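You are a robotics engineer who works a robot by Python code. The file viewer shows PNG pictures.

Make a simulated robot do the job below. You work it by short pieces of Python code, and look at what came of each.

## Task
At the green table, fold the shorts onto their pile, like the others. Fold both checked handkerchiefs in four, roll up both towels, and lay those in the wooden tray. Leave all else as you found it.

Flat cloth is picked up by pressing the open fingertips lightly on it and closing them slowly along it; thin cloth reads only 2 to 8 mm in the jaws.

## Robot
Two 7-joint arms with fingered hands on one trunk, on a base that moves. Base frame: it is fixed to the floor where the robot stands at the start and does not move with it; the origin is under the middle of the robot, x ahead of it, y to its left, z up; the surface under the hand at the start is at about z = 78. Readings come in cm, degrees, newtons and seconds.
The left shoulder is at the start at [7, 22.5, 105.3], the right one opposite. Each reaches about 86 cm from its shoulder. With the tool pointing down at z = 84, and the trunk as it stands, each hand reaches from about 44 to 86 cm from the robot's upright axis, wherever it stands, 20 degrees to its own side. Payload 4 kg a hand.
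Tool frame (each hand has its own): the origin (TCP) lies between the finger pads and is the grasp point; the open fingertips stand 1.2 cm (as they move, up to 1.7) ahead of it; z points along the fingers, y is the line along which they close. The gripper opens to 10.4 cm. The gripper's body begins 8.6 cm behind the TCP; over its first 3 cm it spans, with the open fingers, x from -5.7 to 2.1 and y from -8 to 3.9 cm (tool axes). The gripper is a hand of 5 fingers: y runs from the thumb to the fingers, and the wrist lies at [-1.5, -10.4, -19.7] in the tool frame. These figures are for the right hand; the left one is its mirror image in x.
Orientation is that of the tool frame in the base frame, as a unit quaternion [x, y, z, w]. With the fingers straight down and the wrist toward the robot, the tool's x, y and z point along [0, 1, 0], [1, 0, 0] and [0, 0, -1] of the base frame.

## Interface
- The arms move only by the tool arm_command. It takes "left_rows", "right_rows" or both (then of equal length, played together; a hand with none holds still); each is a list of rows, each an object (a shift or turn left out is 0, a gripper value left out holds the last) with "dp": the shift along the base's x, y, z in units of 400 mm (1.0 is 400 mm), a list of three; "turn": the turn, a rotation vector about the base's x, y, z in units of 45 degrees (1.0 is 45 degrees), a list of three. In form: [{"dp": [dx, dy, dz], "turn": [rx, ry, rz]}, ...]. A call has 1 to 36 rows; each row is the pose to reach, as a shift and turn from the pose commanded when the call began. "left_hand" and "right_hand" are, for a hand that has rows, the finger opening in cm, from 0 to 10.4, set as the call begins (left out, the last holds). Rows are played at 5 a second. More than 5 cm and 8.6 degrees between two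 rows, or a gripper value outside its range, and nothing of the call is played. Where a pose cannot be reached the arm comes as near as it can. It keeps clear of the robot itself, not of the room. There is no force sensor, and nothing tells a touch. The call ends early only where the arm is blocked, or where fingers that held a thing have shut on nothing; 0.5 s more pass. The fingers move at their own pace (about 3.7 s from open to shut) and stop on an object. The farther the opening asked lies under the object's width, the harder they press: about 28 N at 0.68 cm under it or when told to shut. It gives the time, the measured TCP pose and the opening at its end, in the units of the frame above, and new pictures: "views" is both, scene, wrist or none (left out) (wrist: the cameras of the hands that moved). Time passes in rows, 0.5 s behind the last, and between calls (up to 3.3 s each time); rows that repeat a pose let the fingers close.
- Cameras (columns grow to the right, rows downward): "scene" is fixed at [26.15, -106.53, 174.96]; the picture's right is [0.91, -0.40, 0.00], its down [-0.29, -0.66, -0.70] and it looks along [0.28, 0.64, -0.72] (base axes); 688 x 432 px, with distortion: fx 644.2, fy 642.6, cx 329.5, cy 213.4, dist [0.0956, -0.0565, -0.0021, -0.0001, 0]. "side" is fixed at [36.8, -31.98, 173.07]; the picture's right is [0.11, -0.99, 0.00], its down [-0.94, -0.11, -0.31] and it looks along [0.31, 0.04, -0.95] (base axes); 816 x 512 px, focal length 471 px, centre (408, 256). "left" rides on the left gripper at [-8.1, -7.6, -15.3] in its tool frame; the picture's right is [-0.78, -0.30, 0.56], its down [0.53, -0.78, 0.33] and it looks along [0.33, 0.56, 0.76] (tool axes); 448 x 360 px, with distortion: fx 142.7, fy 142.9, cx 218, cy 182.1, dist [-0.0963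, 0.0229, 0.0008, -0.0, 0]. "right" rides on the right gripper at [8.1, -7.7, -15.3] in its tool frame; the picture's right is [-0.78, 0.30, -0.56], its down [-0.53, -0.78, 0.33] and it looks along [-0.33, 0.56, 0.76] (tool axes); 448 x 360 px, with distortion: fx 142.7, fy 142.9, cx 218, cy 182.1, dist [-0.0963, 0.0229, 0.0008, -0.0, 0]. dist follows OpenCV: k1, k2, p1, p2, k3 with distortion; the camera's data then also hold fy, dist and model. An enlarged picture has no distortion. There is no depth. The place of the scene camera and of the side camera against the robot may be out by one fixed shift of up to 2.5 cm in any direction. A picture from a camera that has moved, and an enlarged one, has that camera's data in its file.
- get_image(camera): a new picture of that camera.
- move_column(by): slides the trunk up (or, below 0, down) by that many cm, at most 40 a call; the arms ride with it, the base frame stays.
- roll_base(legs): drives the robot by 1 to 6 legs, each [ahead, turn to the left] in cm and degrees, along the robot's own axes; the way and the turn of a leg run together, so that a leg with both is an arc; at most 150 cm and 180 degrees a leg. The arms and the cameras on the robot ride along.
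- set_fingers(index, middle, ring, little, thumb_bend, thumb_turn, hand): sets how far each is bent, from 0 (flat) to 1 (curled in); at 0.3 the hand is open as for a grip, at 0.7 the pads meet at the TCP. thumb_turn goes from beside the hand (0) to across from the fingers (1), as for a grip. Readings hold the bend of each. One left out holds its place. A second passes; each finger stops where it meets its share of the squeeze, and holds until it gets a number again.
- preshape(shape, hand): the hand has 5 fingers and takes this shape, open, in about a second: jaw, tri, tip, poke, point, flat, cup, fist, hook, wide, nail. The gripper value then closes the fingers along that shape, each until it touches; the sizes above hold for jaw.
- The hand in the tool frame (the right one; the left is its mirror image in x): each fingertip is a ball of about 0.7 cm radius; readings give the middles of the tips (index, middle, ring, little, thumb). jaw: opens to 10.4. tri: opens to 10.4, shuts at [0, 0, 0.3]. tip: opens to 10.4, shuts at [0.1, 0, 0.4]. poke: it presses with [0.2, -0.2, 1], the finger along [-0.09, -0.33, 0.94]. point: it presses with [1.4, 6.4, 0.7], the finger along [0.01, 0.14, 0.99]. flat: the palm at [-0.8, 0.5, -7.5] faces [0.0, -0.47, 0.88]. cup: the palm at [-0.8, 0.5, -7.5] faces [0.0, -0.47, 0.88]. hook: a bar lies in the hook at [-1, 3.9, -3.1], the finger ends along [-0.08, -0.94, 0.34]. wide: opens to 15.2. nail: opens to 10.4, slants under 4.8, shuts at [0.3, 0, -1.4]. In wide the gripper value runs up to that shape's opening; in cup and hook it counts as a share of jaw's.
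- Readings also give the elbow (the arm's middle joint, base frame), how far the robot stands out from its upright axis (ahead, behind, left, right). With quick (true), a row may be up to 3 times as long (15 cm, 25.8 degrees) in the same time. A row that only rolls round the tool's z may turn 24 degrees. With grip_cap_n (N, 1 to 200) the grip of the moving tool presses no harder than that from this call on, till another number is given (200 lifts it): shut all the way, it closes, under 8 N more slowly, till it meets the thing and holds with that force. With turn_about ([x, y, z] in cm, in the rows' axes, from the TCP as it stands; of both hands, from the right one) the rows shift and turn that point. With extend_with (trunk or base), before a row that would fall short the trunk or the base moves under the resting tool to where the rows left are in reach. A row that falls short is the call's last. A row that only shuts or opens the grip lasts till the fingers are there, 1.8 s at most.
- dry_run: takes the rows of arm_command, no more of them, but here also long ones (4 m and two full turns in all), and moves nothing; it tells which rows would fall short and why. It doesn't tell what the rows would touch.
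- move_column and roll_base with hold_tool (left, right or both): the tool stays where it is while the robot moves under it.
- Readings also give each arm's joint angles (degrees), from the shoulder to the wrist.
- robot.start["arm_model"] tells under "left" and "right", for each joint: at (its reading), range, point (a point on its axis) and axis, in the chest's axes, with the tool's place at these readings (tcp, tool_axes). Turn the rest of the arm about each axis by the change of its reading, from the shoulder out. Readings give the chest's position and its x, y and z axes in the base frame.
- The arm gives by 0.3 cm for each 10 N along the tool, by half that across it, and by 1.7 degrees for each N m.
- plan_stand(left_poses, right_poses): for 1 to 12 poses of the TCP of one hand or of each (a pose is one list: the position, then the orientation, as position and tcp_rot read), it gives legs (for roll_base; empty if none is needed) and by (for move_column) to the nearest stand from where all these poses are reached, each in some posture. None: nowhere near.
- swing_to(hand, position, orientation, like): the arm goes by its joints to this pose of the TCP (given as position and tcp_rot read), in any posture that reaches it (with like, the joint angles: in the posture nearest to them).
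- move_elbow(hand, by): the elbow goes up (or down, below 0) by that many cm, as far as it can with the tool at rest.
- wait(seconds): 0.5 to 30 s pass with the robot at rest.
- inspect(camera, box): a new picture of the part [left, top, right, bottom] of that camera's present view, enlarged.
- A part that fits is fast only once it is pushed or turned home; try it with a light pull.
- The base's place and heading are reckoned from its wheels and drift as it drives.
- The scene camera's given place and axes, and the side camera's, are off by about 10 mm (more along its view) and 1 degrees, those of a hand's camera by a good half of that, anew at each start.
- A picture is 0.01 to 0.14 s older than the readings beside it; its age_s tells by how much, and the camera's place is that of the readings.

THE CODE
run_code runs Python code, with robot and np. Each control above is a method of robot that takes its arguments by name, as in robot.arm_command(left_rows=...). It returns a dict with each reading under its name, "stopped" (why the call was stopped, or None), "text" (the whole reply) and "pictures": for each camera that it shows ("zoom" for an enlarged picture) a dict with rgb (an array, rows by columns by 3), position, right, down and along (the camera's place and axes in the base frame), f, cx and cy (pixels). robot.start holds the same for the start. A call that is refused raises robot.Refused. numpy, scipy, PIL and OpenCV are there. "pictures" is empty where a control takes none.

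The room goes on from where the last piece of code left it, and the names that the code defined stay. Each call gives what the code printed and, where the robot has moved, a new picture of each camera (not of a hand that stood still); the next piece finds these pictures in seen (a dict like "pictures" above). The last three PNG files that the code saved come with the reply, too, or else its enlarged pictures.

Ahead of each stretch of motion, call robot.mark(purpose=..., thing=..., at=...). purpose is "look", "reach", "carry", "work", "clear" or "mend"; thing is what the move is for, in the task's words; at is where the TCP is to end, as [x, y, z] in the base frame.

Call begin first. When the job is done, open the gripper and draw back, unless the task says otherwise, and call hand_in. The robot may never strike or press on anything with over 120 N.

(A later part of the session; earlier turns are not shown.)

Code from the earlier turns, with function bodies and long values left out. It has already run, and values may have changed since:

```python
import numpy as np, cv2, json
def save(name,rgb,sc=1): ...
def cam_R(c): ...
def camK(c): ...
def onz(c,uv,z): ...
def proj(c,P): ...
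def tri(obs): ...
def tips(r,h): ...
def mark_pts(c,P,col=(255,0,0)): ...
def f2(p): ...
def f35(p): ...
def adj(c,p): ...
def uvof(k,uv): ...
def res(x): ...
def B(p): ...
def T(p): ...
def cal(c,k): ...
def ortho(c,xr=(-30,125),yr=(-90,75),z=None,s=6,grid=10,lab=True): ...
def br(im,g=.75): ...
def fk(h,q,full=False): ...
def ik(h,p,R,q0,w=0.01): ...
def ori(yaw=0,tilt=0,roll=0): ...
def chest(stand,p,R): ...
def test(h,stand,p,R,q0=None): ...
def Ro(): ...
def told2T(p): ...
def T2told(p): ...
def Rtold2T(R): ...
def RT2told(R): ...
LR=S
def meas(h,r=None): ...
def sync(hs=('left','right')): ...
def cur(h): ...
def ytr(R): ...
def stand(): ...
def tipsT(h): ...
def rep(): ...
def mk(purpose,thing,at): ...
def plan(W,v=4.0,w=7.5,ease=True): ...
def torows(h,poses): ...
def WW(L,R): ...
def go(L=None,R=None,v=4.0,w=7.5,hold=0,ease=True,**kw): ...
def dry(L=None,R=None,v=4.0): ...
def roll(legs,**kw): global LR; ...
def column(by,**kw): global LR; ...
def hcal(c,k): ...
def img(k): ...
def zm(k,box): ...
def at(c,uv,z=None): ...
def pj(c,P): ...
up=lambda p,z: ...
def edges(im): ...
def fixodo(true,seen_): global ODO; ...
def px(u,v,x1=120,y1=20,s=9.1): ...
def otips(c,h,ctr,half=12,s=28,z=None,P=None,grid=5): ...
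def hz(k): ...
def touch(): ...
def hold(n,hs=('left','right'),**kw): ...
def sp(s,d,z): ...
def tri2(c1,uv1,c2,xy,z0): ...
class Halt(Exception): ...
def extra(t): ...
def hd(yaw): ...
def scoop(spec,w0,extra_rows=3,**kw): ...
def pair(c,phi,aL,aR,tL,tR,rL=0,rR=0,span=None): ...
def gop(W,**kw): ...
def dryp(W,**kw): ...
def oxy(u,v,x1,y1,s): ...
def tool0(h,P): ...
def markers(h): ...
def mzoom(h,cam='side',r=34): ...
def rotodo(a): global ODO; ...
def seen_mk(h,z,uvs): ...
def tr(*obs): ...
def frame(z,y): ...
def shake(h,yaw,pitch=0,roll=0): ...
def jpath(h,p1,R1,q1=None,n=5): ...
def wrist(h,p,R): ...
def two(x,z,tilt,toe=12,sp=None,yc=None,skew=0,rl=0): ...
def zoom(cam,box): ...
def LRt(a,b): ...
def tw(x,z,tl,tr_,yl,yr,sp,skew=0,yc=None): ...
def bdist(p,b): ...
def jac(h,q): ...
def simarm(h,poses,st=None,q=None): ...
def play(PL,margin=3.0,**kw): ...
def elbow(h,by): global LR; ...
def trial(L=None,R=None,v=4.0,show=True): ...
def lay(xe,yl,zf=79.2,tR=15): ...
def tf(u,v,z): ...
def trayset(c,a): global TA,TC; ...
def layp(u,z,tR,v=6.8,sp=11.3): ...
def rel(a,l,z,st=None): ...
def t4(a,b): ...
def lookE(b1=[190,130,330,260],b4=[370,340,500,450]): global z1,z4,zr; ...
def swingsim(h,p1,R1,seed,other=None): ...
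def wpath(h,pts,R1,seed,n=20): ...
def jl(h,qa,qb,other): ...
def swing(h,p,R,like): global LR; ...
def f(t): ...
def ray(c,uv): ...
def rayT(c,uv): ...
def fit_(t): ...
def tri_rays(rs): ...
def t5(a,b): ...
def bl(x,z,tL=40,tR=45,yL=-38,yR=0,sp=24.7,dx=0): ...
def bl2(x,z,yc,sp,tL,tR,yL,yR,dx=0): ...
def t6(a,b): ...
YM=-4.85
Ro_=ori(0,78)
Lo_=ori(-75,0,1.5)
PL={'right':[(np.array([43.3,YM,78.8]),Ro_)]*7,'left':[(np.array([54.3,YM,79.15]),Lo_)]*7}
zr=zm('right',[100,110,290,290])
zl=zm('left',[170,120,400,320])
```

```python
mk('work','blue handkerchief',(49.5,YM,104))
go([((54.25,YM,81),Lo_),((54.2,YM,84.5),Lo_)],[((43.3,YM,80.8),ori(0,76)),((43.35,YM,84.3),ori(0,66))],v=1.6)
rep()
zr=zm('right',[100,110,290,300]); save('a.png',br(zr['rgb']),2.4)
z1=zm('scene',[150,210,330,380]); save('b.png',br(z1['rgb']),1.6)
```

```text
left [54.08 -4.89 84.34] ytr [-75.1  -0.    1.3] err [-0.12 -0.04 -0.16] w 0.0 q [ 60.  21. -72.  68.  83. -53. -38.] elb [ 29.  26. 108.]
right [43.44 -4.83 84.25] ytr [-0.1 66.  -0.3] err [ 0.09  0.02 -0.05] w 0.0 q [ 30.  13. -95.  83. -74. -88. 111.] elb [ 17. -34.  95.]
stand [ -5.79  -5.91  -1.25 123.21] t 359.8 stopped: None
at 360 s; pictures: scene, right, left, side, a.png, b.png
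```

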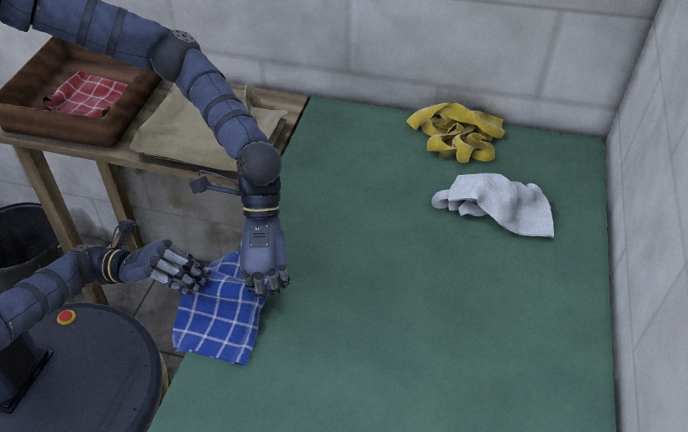

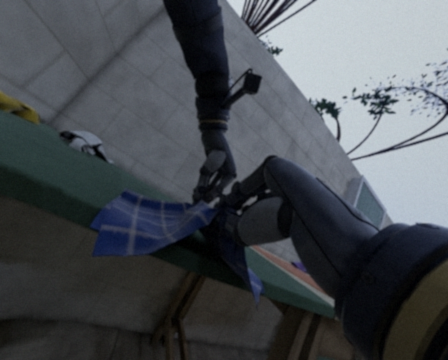

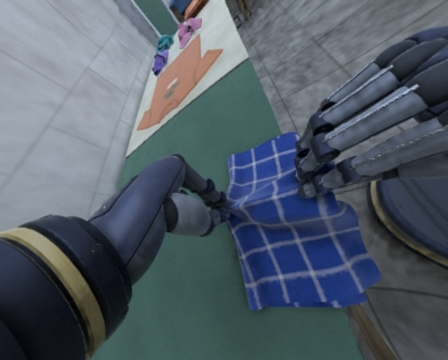

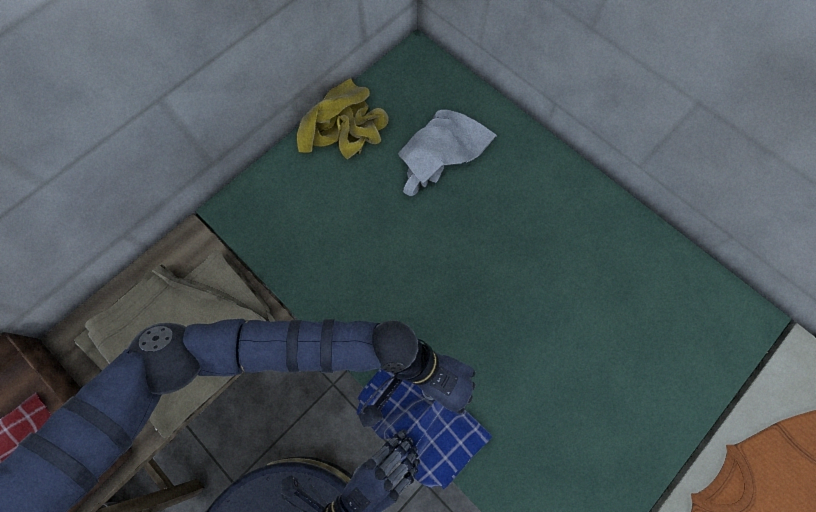

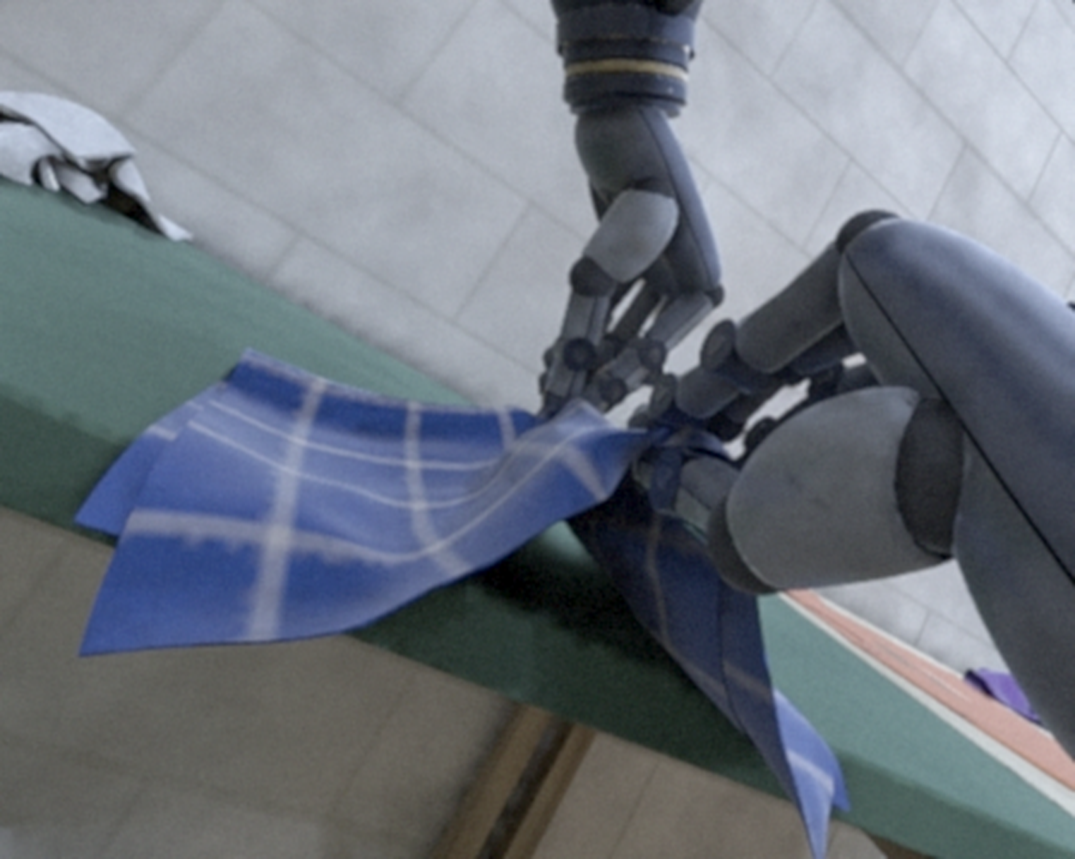

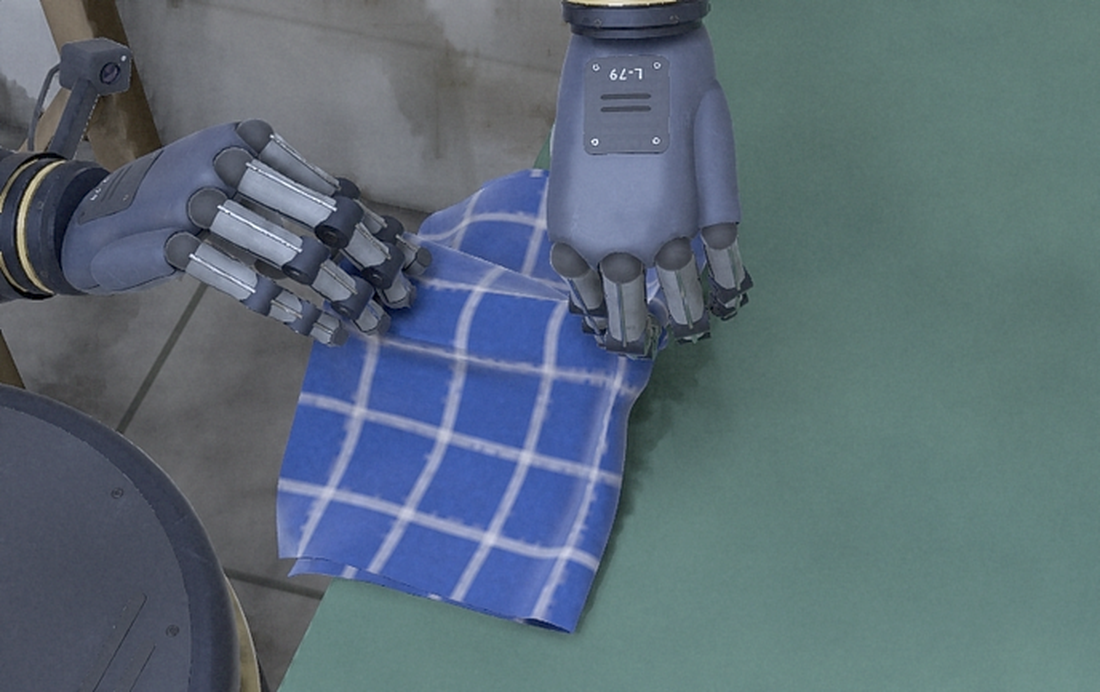

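```python
Ls=[((54.2,YM,92),ori(-75,0,1)),((53.2,YM,99.5),ori(-75,0,0)),((50.4,YM,104.5),ori(-75,0,0))]
Rs=[((43.45,YM,92),ori(0,54)),((42.6,YM,99.5),ori(0,41)),((39.9,YM,104.5),ori(0,33))]
if trial(Ls,Rs): go(Ls,Rs,v=2.4,w=5)
rep()
z1=zm('scene',[115,165,265,290]); z2=zm('right',[130,150,280,300]); z3=zm('left',[200,140,380,280])
save('a.png',br(z1['rgb']),1.6); save('b.png',np.hstack([cv2.resize(br(z2['rgb']),(875,700)),cv2.resize(br(z3['rgb']),(875,700))]))
```

```text
7 rows: every row is in reach
    left [ 76.  28. -67.  88.  88. -70. -18.] [ 31.  30. 116.] (np.float64(17.8), 'elbow/pile', 0)
    right [  41.    9.  -70.  130.  -25. -108.   59.] [ 23. -33.  99.] (np.float64(17.0), 'cam/green', 0)
left [ 50.25  -4.89 104.34] ytr [-75.2  -0.3  -0.2] err [-0.15 -0.04 -0.16] w 0.0 q [ 76.  28. -68.  89.  88. -70. -18.] elb [ 31.  30. 117.]
right [ 40.02  -4.89 104.48] ytr [ 0.3 33.2  0.1] err [ 0.12 -0.04 -0.02] w 0.0 q [  42.   10.  -70.  130.  -24. -108.   60.] elb [ 23. -33.  99.]
stand [ -5.8   -5.93  -1.25 123.22] t 362.3 stopped: None
at 363 s; pictures: scene, right, left, side, a.png, b.png
```

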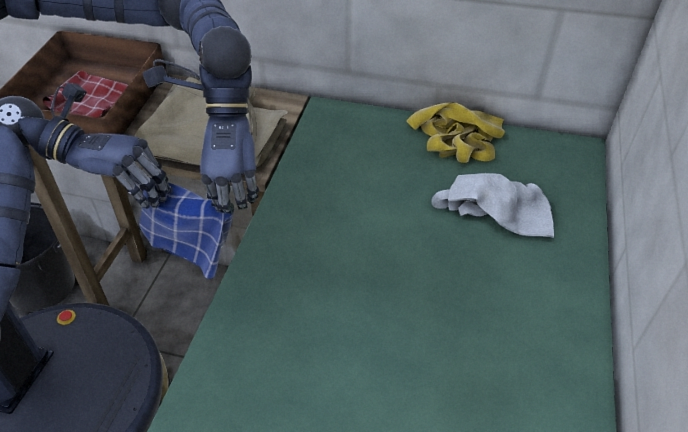

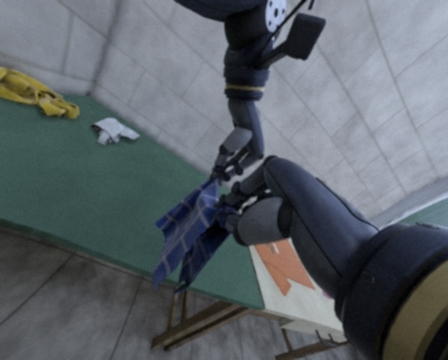

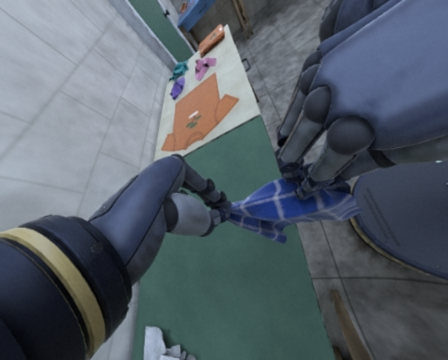

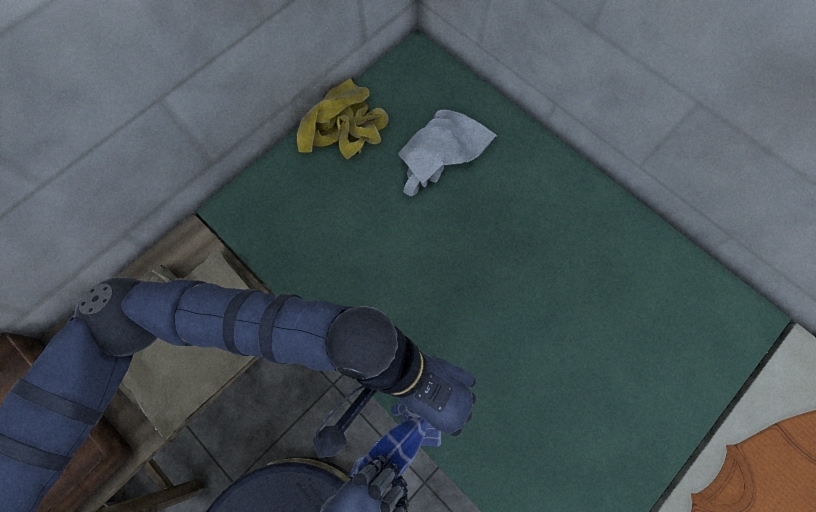

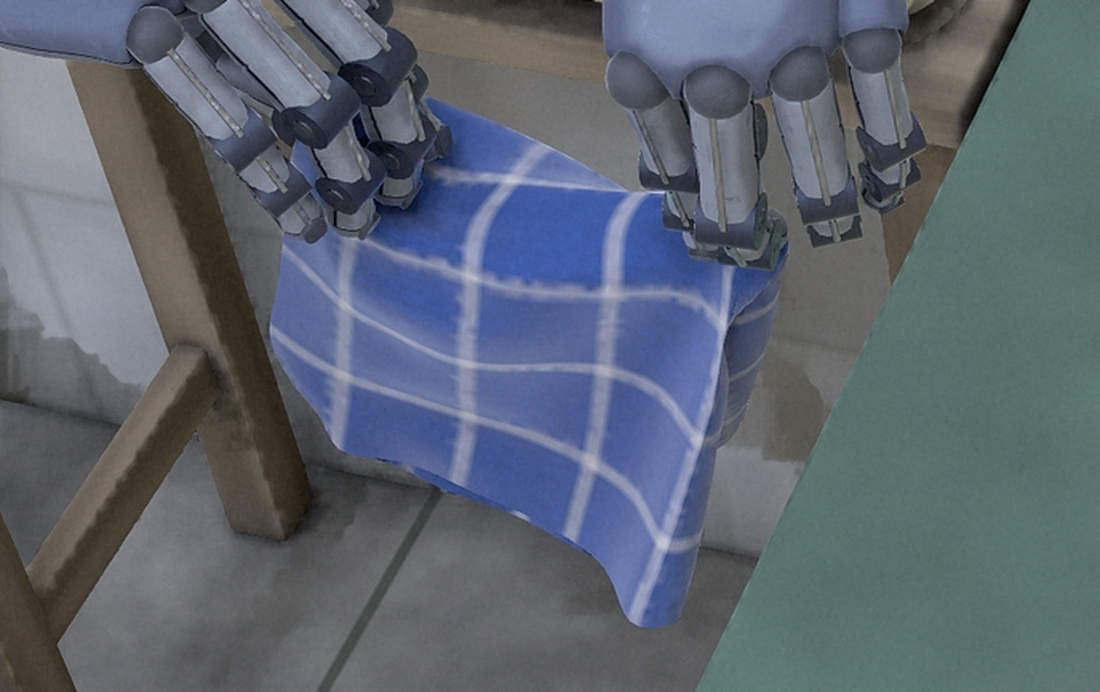

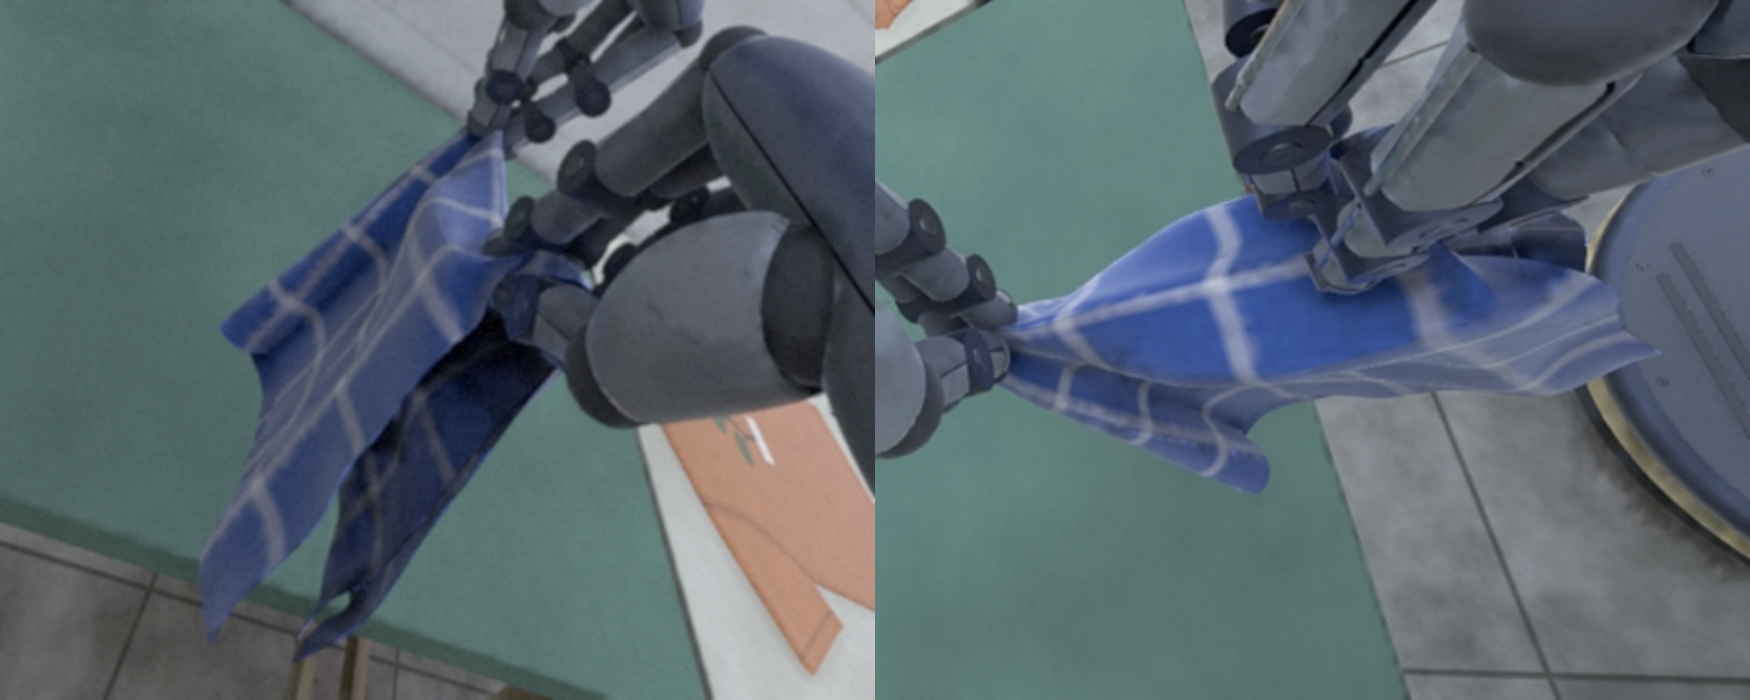

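```python
mk('carry','blue handkerchief',(-14,51,82))
roll([[0,77]])
rep()
cl=img('left'); cr=img('right')
a=ortho(cl,(-30,20),(20,70),z=86.4,s=15,grid=5); b=ortho(cr,(-30,20),(20,70),z=86.4,s=15,grid=5)
save('a.png',np.hstack([a,b]))
a=ortho(cl,(-30,20),(20,70),z=80.2,s=15,grid=5); b=ortho(cr,(-30,20),(20,70),z=80.2,s=15,grid=5)
save('c.png',np.hstack([a,b]))
z1=zm('scene',[60,0,200,110]); save('b.png',br(z1['rgb']),1.4)
```

```text
left [  4.18  49.26 104.29] ytr [ 3.7 -0.1 -0.2] err [0. 0. 0.] w 0.0 q [ 76.  29. -68.  89.  88. -69. -18.] elb [-34.  37. 117.]
right [  2.17  39.21 104.46] ytr [78.8 33.2  0.1] err [0. 0. 0.] w 0.0 q [  42.   10.  -70.  130.  -24. -108.   60.] elb [26. 17. 99.]
stand [ -5.83  -5.87  77.35 123.22] t 366.9 stopped: None
at 368 s; pictures: scene, right, left, side, a.png, c.png, b.png
```

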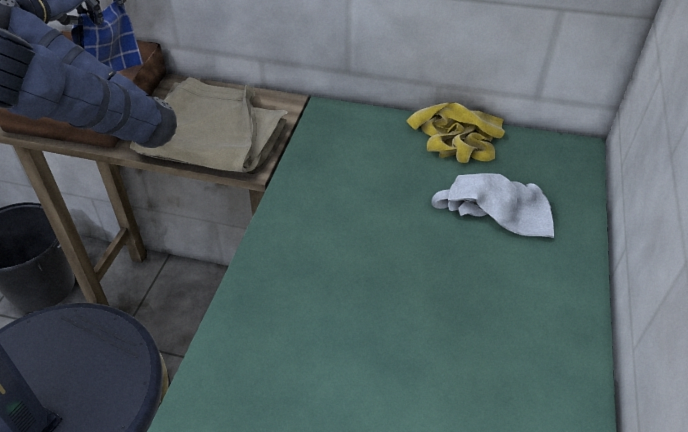

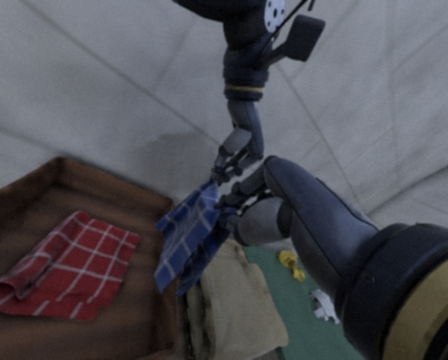

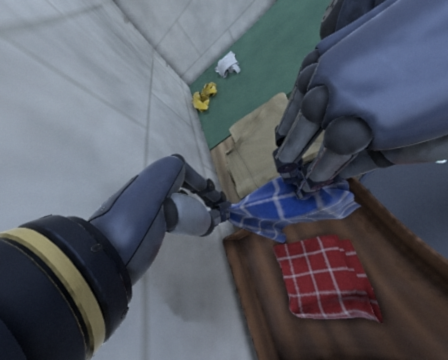

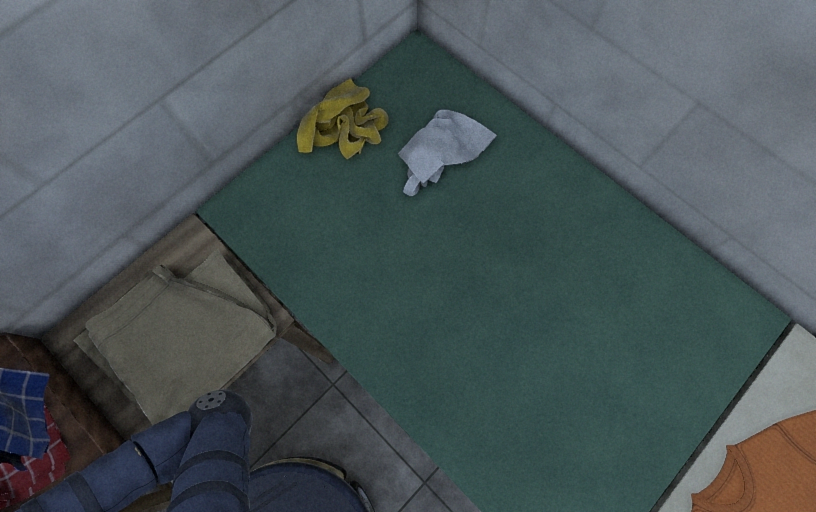

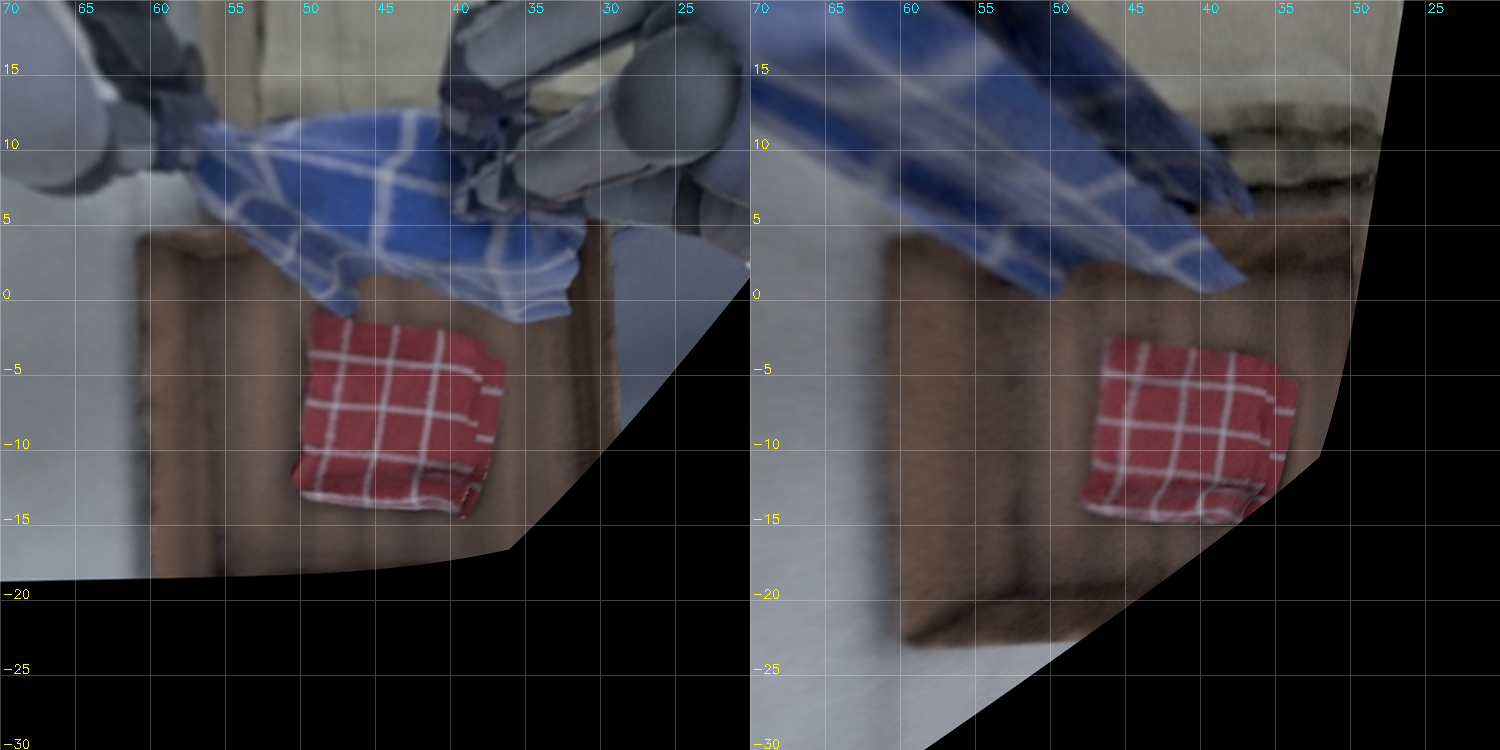

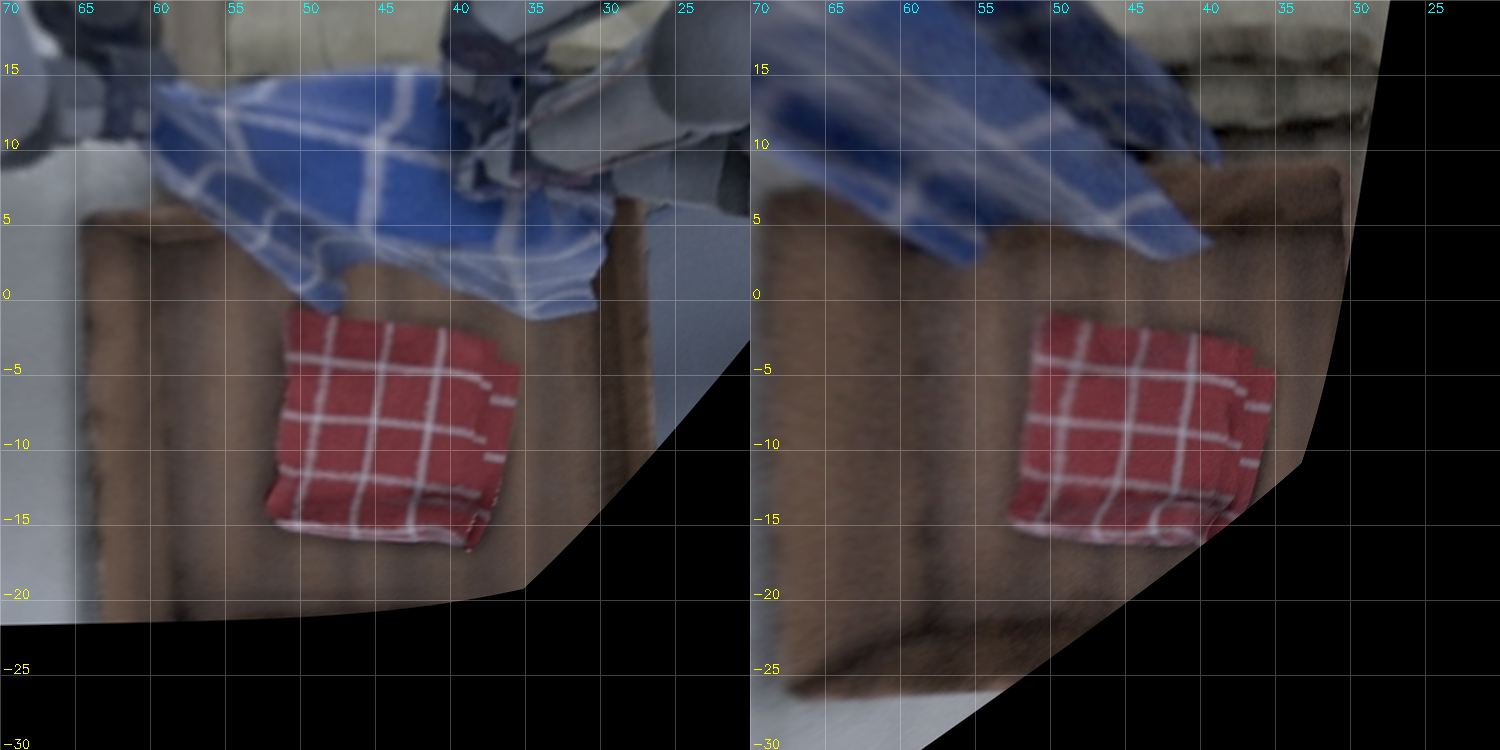

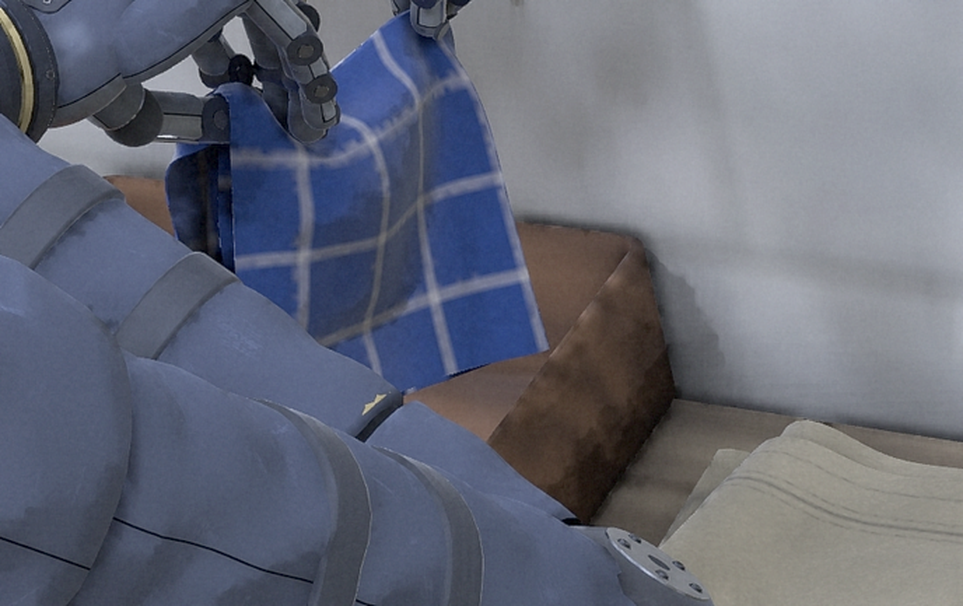

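```python
def layb(x,z,tR,tL=0,rR=0,y=50.0,sp=10.25): return (np.array([x-.15,y,z]),ori(15,tL)),(np.array([x+.15,y-sp,z]),ori(90,tR,rR))
W=[layb(-8,104,30),layb(-16.3,102,27),layb(-17,96.3,24)]
W2=[layb(-13.8,93,22,3,4),layb(-8,87.4,19,8,9),layb(-2.4,81.9,15,12,13)]
trial([w[0] for w in W],[w[1] for w in W],v=2.5)
trial([w[0] for w in W+W2],[w[1] for w in W+W2],v=2.5)
print(ori(90,15,13)[:,2],ori(15,12)[:,2])
```

```text
12 rows: every row is in reach
    left [ 60.  61. -64. 102.  93. -59. -29.] [-50.  27. 115.] (np.float64(5.4), 'wrist/wallL', 0)
    right [ 39. -12. -80. 100. -21. -97.  66.] [13. 18. 99.] (np.float64(10.1), 'elbow/pile', 11)
20 rows: every row is in reach
    left [ 47.  40. -69.  87.  83. -35. -33.] [-41.  30. 106.] (np.float64(5.4), 'wrist/wallL', 0)
    right [ 29.  19. -74. 107. -11. -66.  77.] [30. 10. 96.] (np.float64(6.4), 'wrist/tray', 19)
[-0.22  0.26 -0.94] [ 0.2   0.05 -0.98]
at 368 s; pictures: scene, side
```

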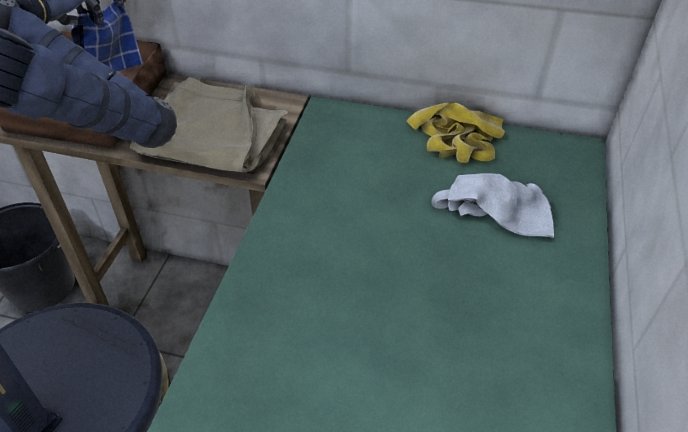

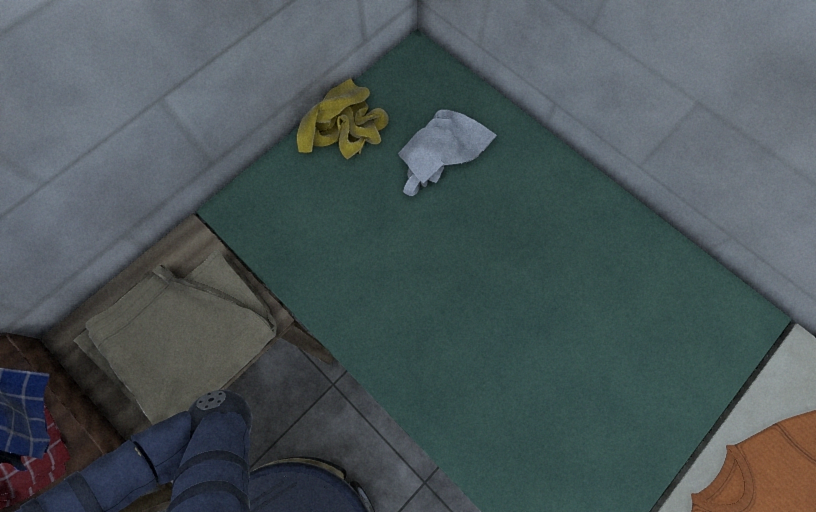

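```python
W2=[layb(-13.8,93,22,3,-4),layb(-8,87.4,19,8,-9),layb(-2.4,81.9,15,12,-13)]
mk('carry','blue handkerchief',W2[-1][0][0])
if trial([w[0] for w in W+W2],[w[1] for w in W+W2],v=2.5): gop(W,v=2.2,w=5)
rep()
cl=img('left'); cr=img('right')
z2=zm('right',[110,140,290,310]); z3=zm('left',[180,120,390,300])
save('b.png',np.hstack([br(z3['rgb']),br(z2['rgb'])]),1.8)
z1=zm('scene',[0,0,180,140]); save('a.png',br(z1['rgb']),1.4)
```

```text
20 rows: every row is in reach
    left [ 47.  40. -69.  87.  83. -35. -33.] [-41.  30. 106.] (np.float64(5.4), 'wrist/wallL', 0)
    right [ 35.   9. -82. 101. -16. -88.  64.] [25. 14. 96.] (np.float64(3.2), 'cam/tray', 19)
elbow right off forecast by [2.  5.1 5.6]
left [-17.07  49.85  96.25] ytr [15.1  0.2 -0.1] err [ 0.08 -0.15 -0.05] w 0.0 q [ 60.  61. -64. 102.  94. -59. -29.] elb [-50.  27. 115.]
right [-16.79  39.86  96.38] ytr [90.2 24.3 -0.2] err [0.06 0.11 0.08] w 0.0 q [  54.  -11.  -90.  100.   -7. -100.   81.] elb [ 15.  23. 104.]
stand [ -5.8   -5.88  77.35 123.31] t 371.1 stopped: None
at 372 s; pictures: scene, right, left, side, b.png, a.png
```

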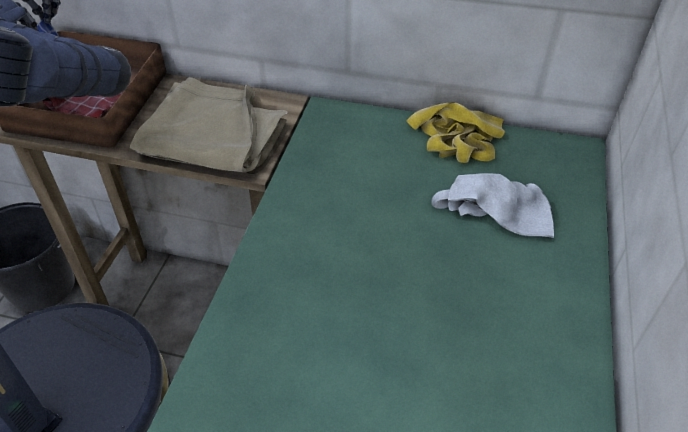

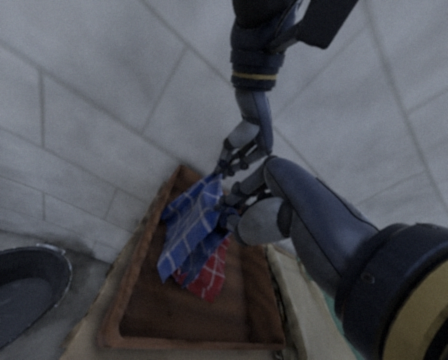

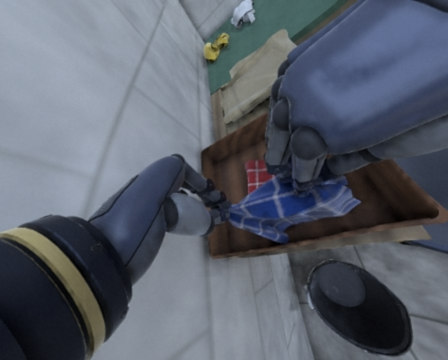

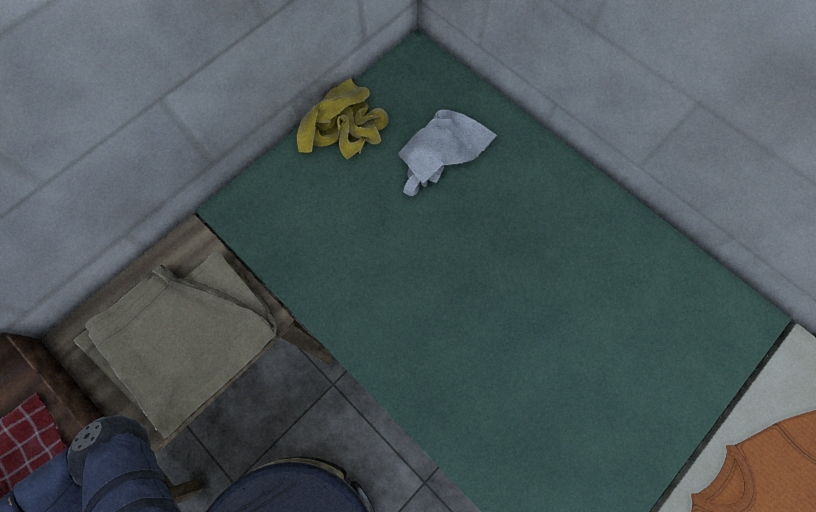

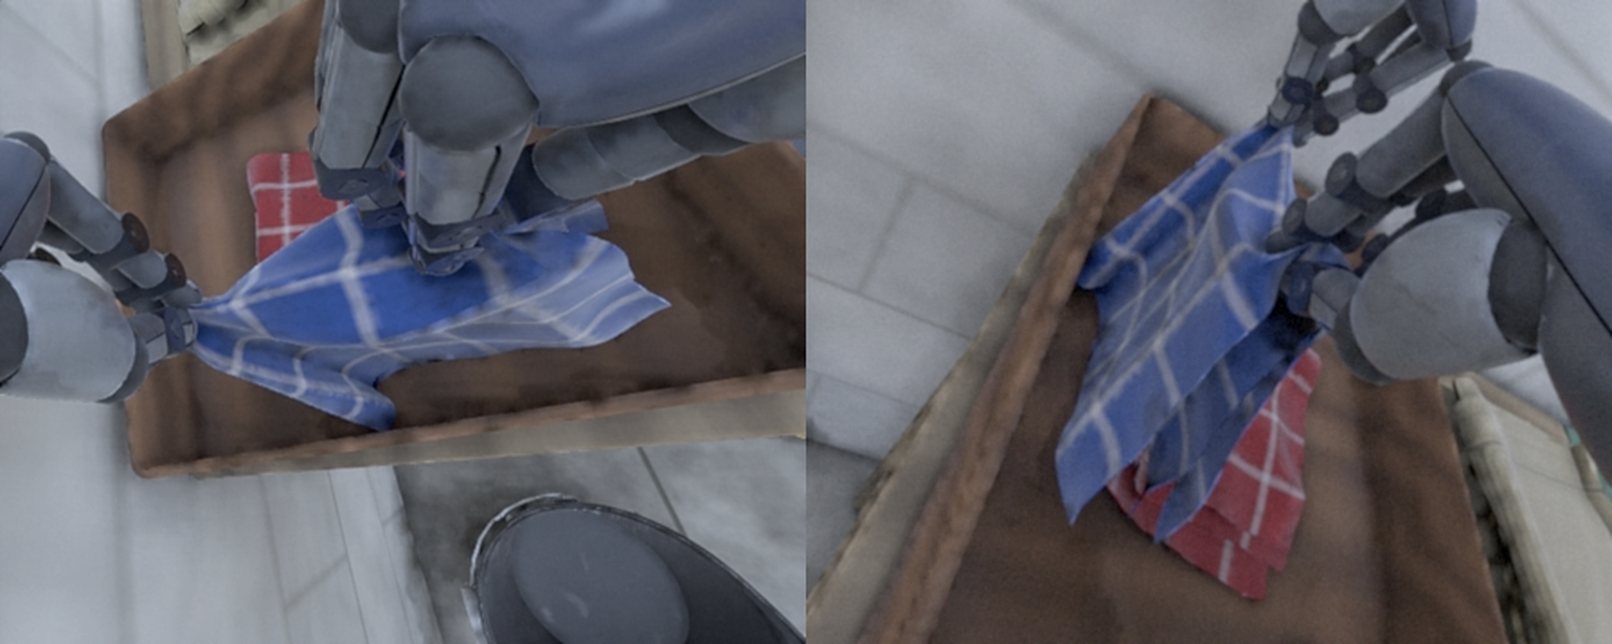

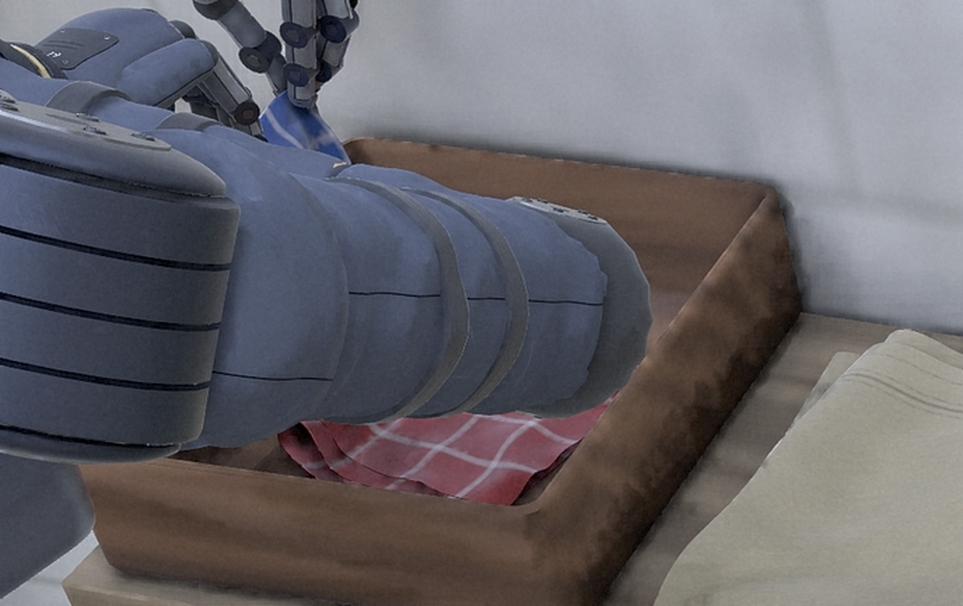

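```python
W2=[layb(-13.5,93.7,22,3,-4),layb(-8,88.2,19,8,-9),layb(-2.4,82.2,15,12,-12)]
gop(W2,v=1.9,w=5,margin=2)
rep()
z2=zm('right',[110,140,290,330]); z3=zm('left',[150,100,400,340])
save('b.png',np.hstack([br(z3['rgb']),br(z2['rgb'])]),1.8)
z1=zm('scene',[0,10,180,150]); save('a.png',br(z1['rgb']),1.4)
```

```text
left [-2.45 49.73 82.11] ytr [14.9 11.7 -0.5] err [ 0.1  -0.27 -0.09] w 0.0 q [ 46.  40. -68.  87.  83. -36. -32.] elb [-41.  29. 106.]
right [-2.23 39.86 82.35] ytr [ 90.2  15.2 -11.9] err [0.02 0.11 0.15] w 0.0 q [ 49.   9. -96. 102.  -5. -90.  79.] elb [ 26.  19. 102.]
stand [ -5.8   -5.88  77.35 123.22] t 374.5 stopped: None
at 375 s; pictures: scene, right, left, side, b.png, a.png
```

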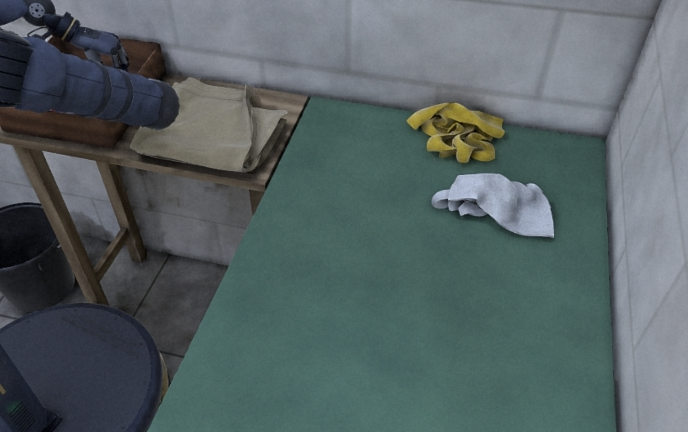

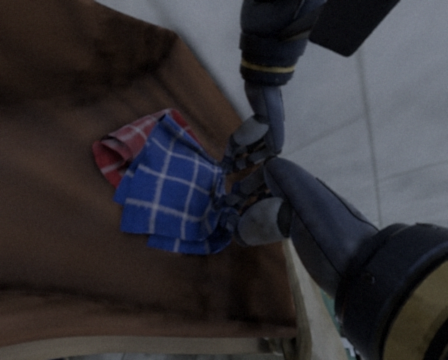

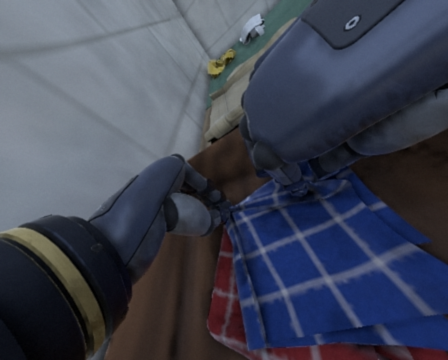

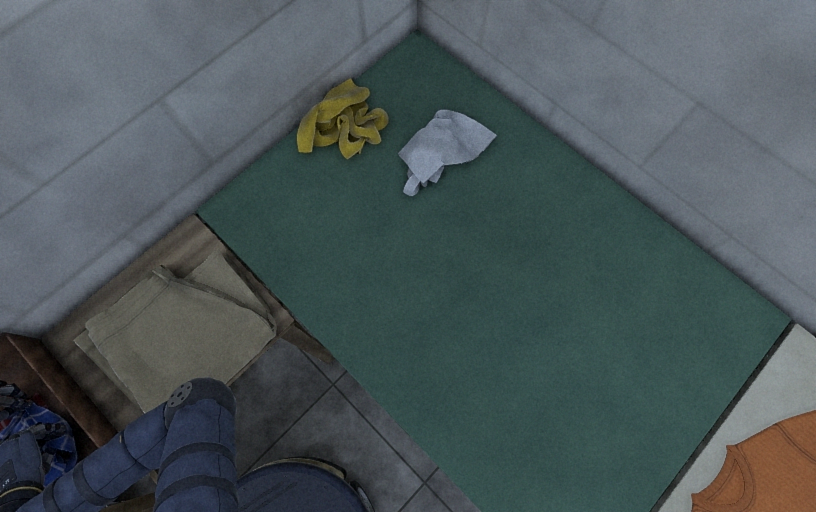

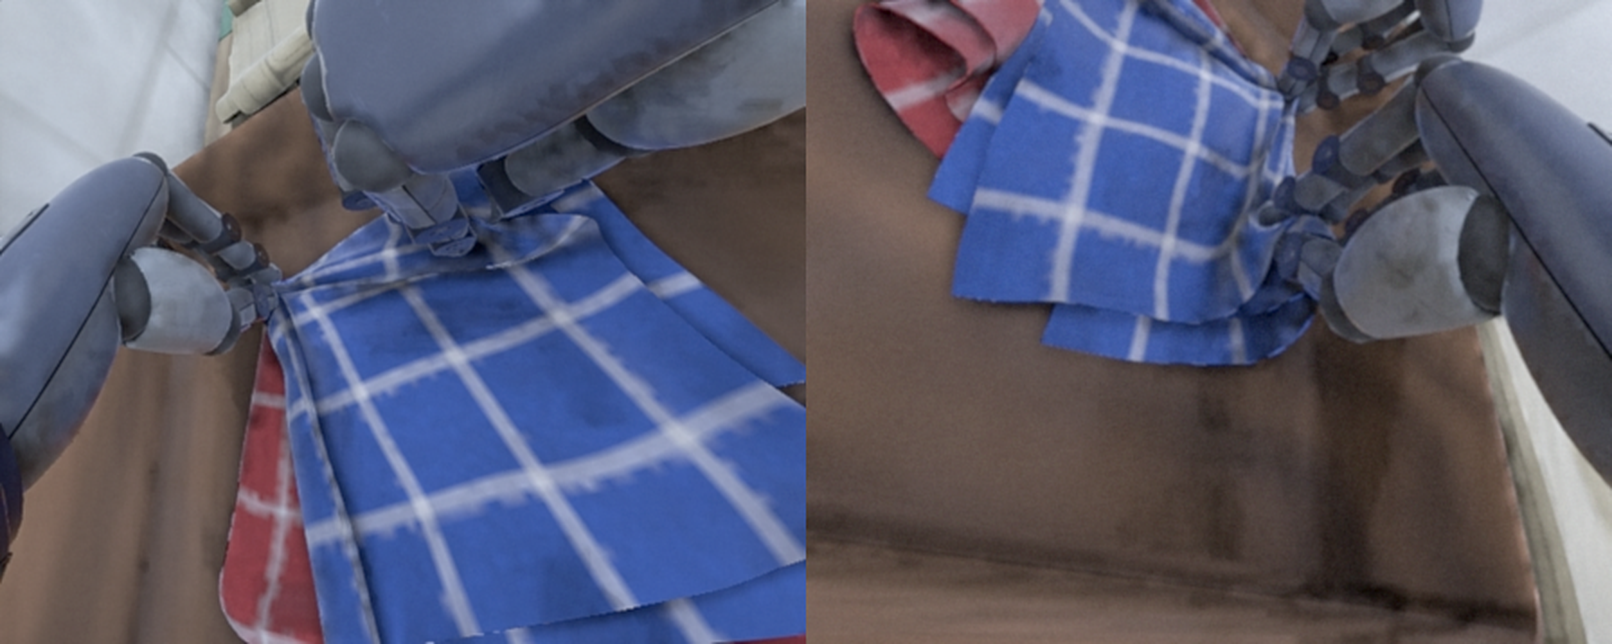

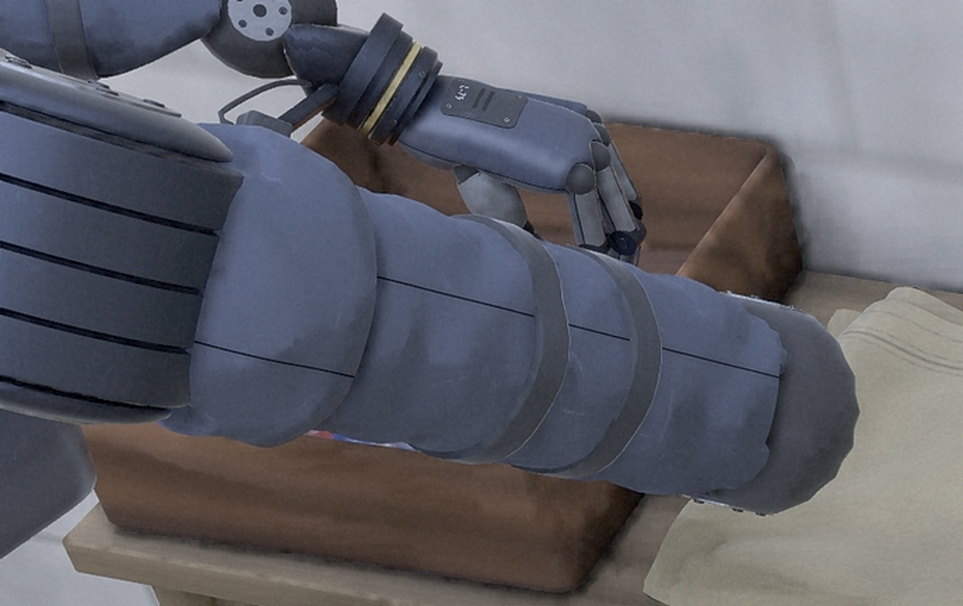

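```python
mk('clear','blue handkerchief',(-3,45,92))
pL,RL=cur('left'); pR,RR=cur('right')
dz=np.array([0,0,1.]); bk=np.array([0,-1.,0])
go([(pL-dz*.7,RL)],[(pR-dz*.7,RR)],v=.7,margin=2)
pL,RL=cur('left'); pR,RR=cur('right')
PL={'left':[(pL+dz*a+[-b,0,0],RL) for a,b in ((0,0),(.1,0),(.2,.1),(.3,.1),(.5,.1),(.8,.1),(1.5,.2),(2.6,.3),(4,.5),(5.2,.8))],
    'right':[(pR+dz*a+bk*b,ori(90,t,-12)) for a,b,t in ((0,0,15),(0,0,14),(.1,.2,12),(.1,.6,10),(.2,1.1,8),(.5,1.6,7),(1.2,2,6),(2.5,2.3,6),(4,2.5,6),(5.2,2.5,6))]}
play(PL,lh=2.2,rh=2.4,margin=2)
rep()
z2=zm('right',[90,120,290,330]); z3=zm('left',[150,100,400,340])
save('b.png',np.hstack([br(z3['rgb']),br(z2['rgb'])]),1.8)
```

```text
left [-3.34 49.97 86.7 ] ytr [15.1 11.9 -0.2] err [ 0.01 -0.03 -0.  ] w 2.41 q [ 50.  44. -68.  93.  83. -39. -27.] elb [-43.  30. 108.]
right [-2.23 37.21 86.72] ytr [ 90.3   5.8 -11.9] err [ 0.02 -0.04  0.02] w 2.45 q [  52.    8.  -89.  109.    8. -100.   73.] elb [ 26.  20. 103.]
stand [ -5.81  -5.87  77.35 123.2 ] t 379.1 stopped: None
at 379 s; pictures: scene, right, left, side, b.png
```

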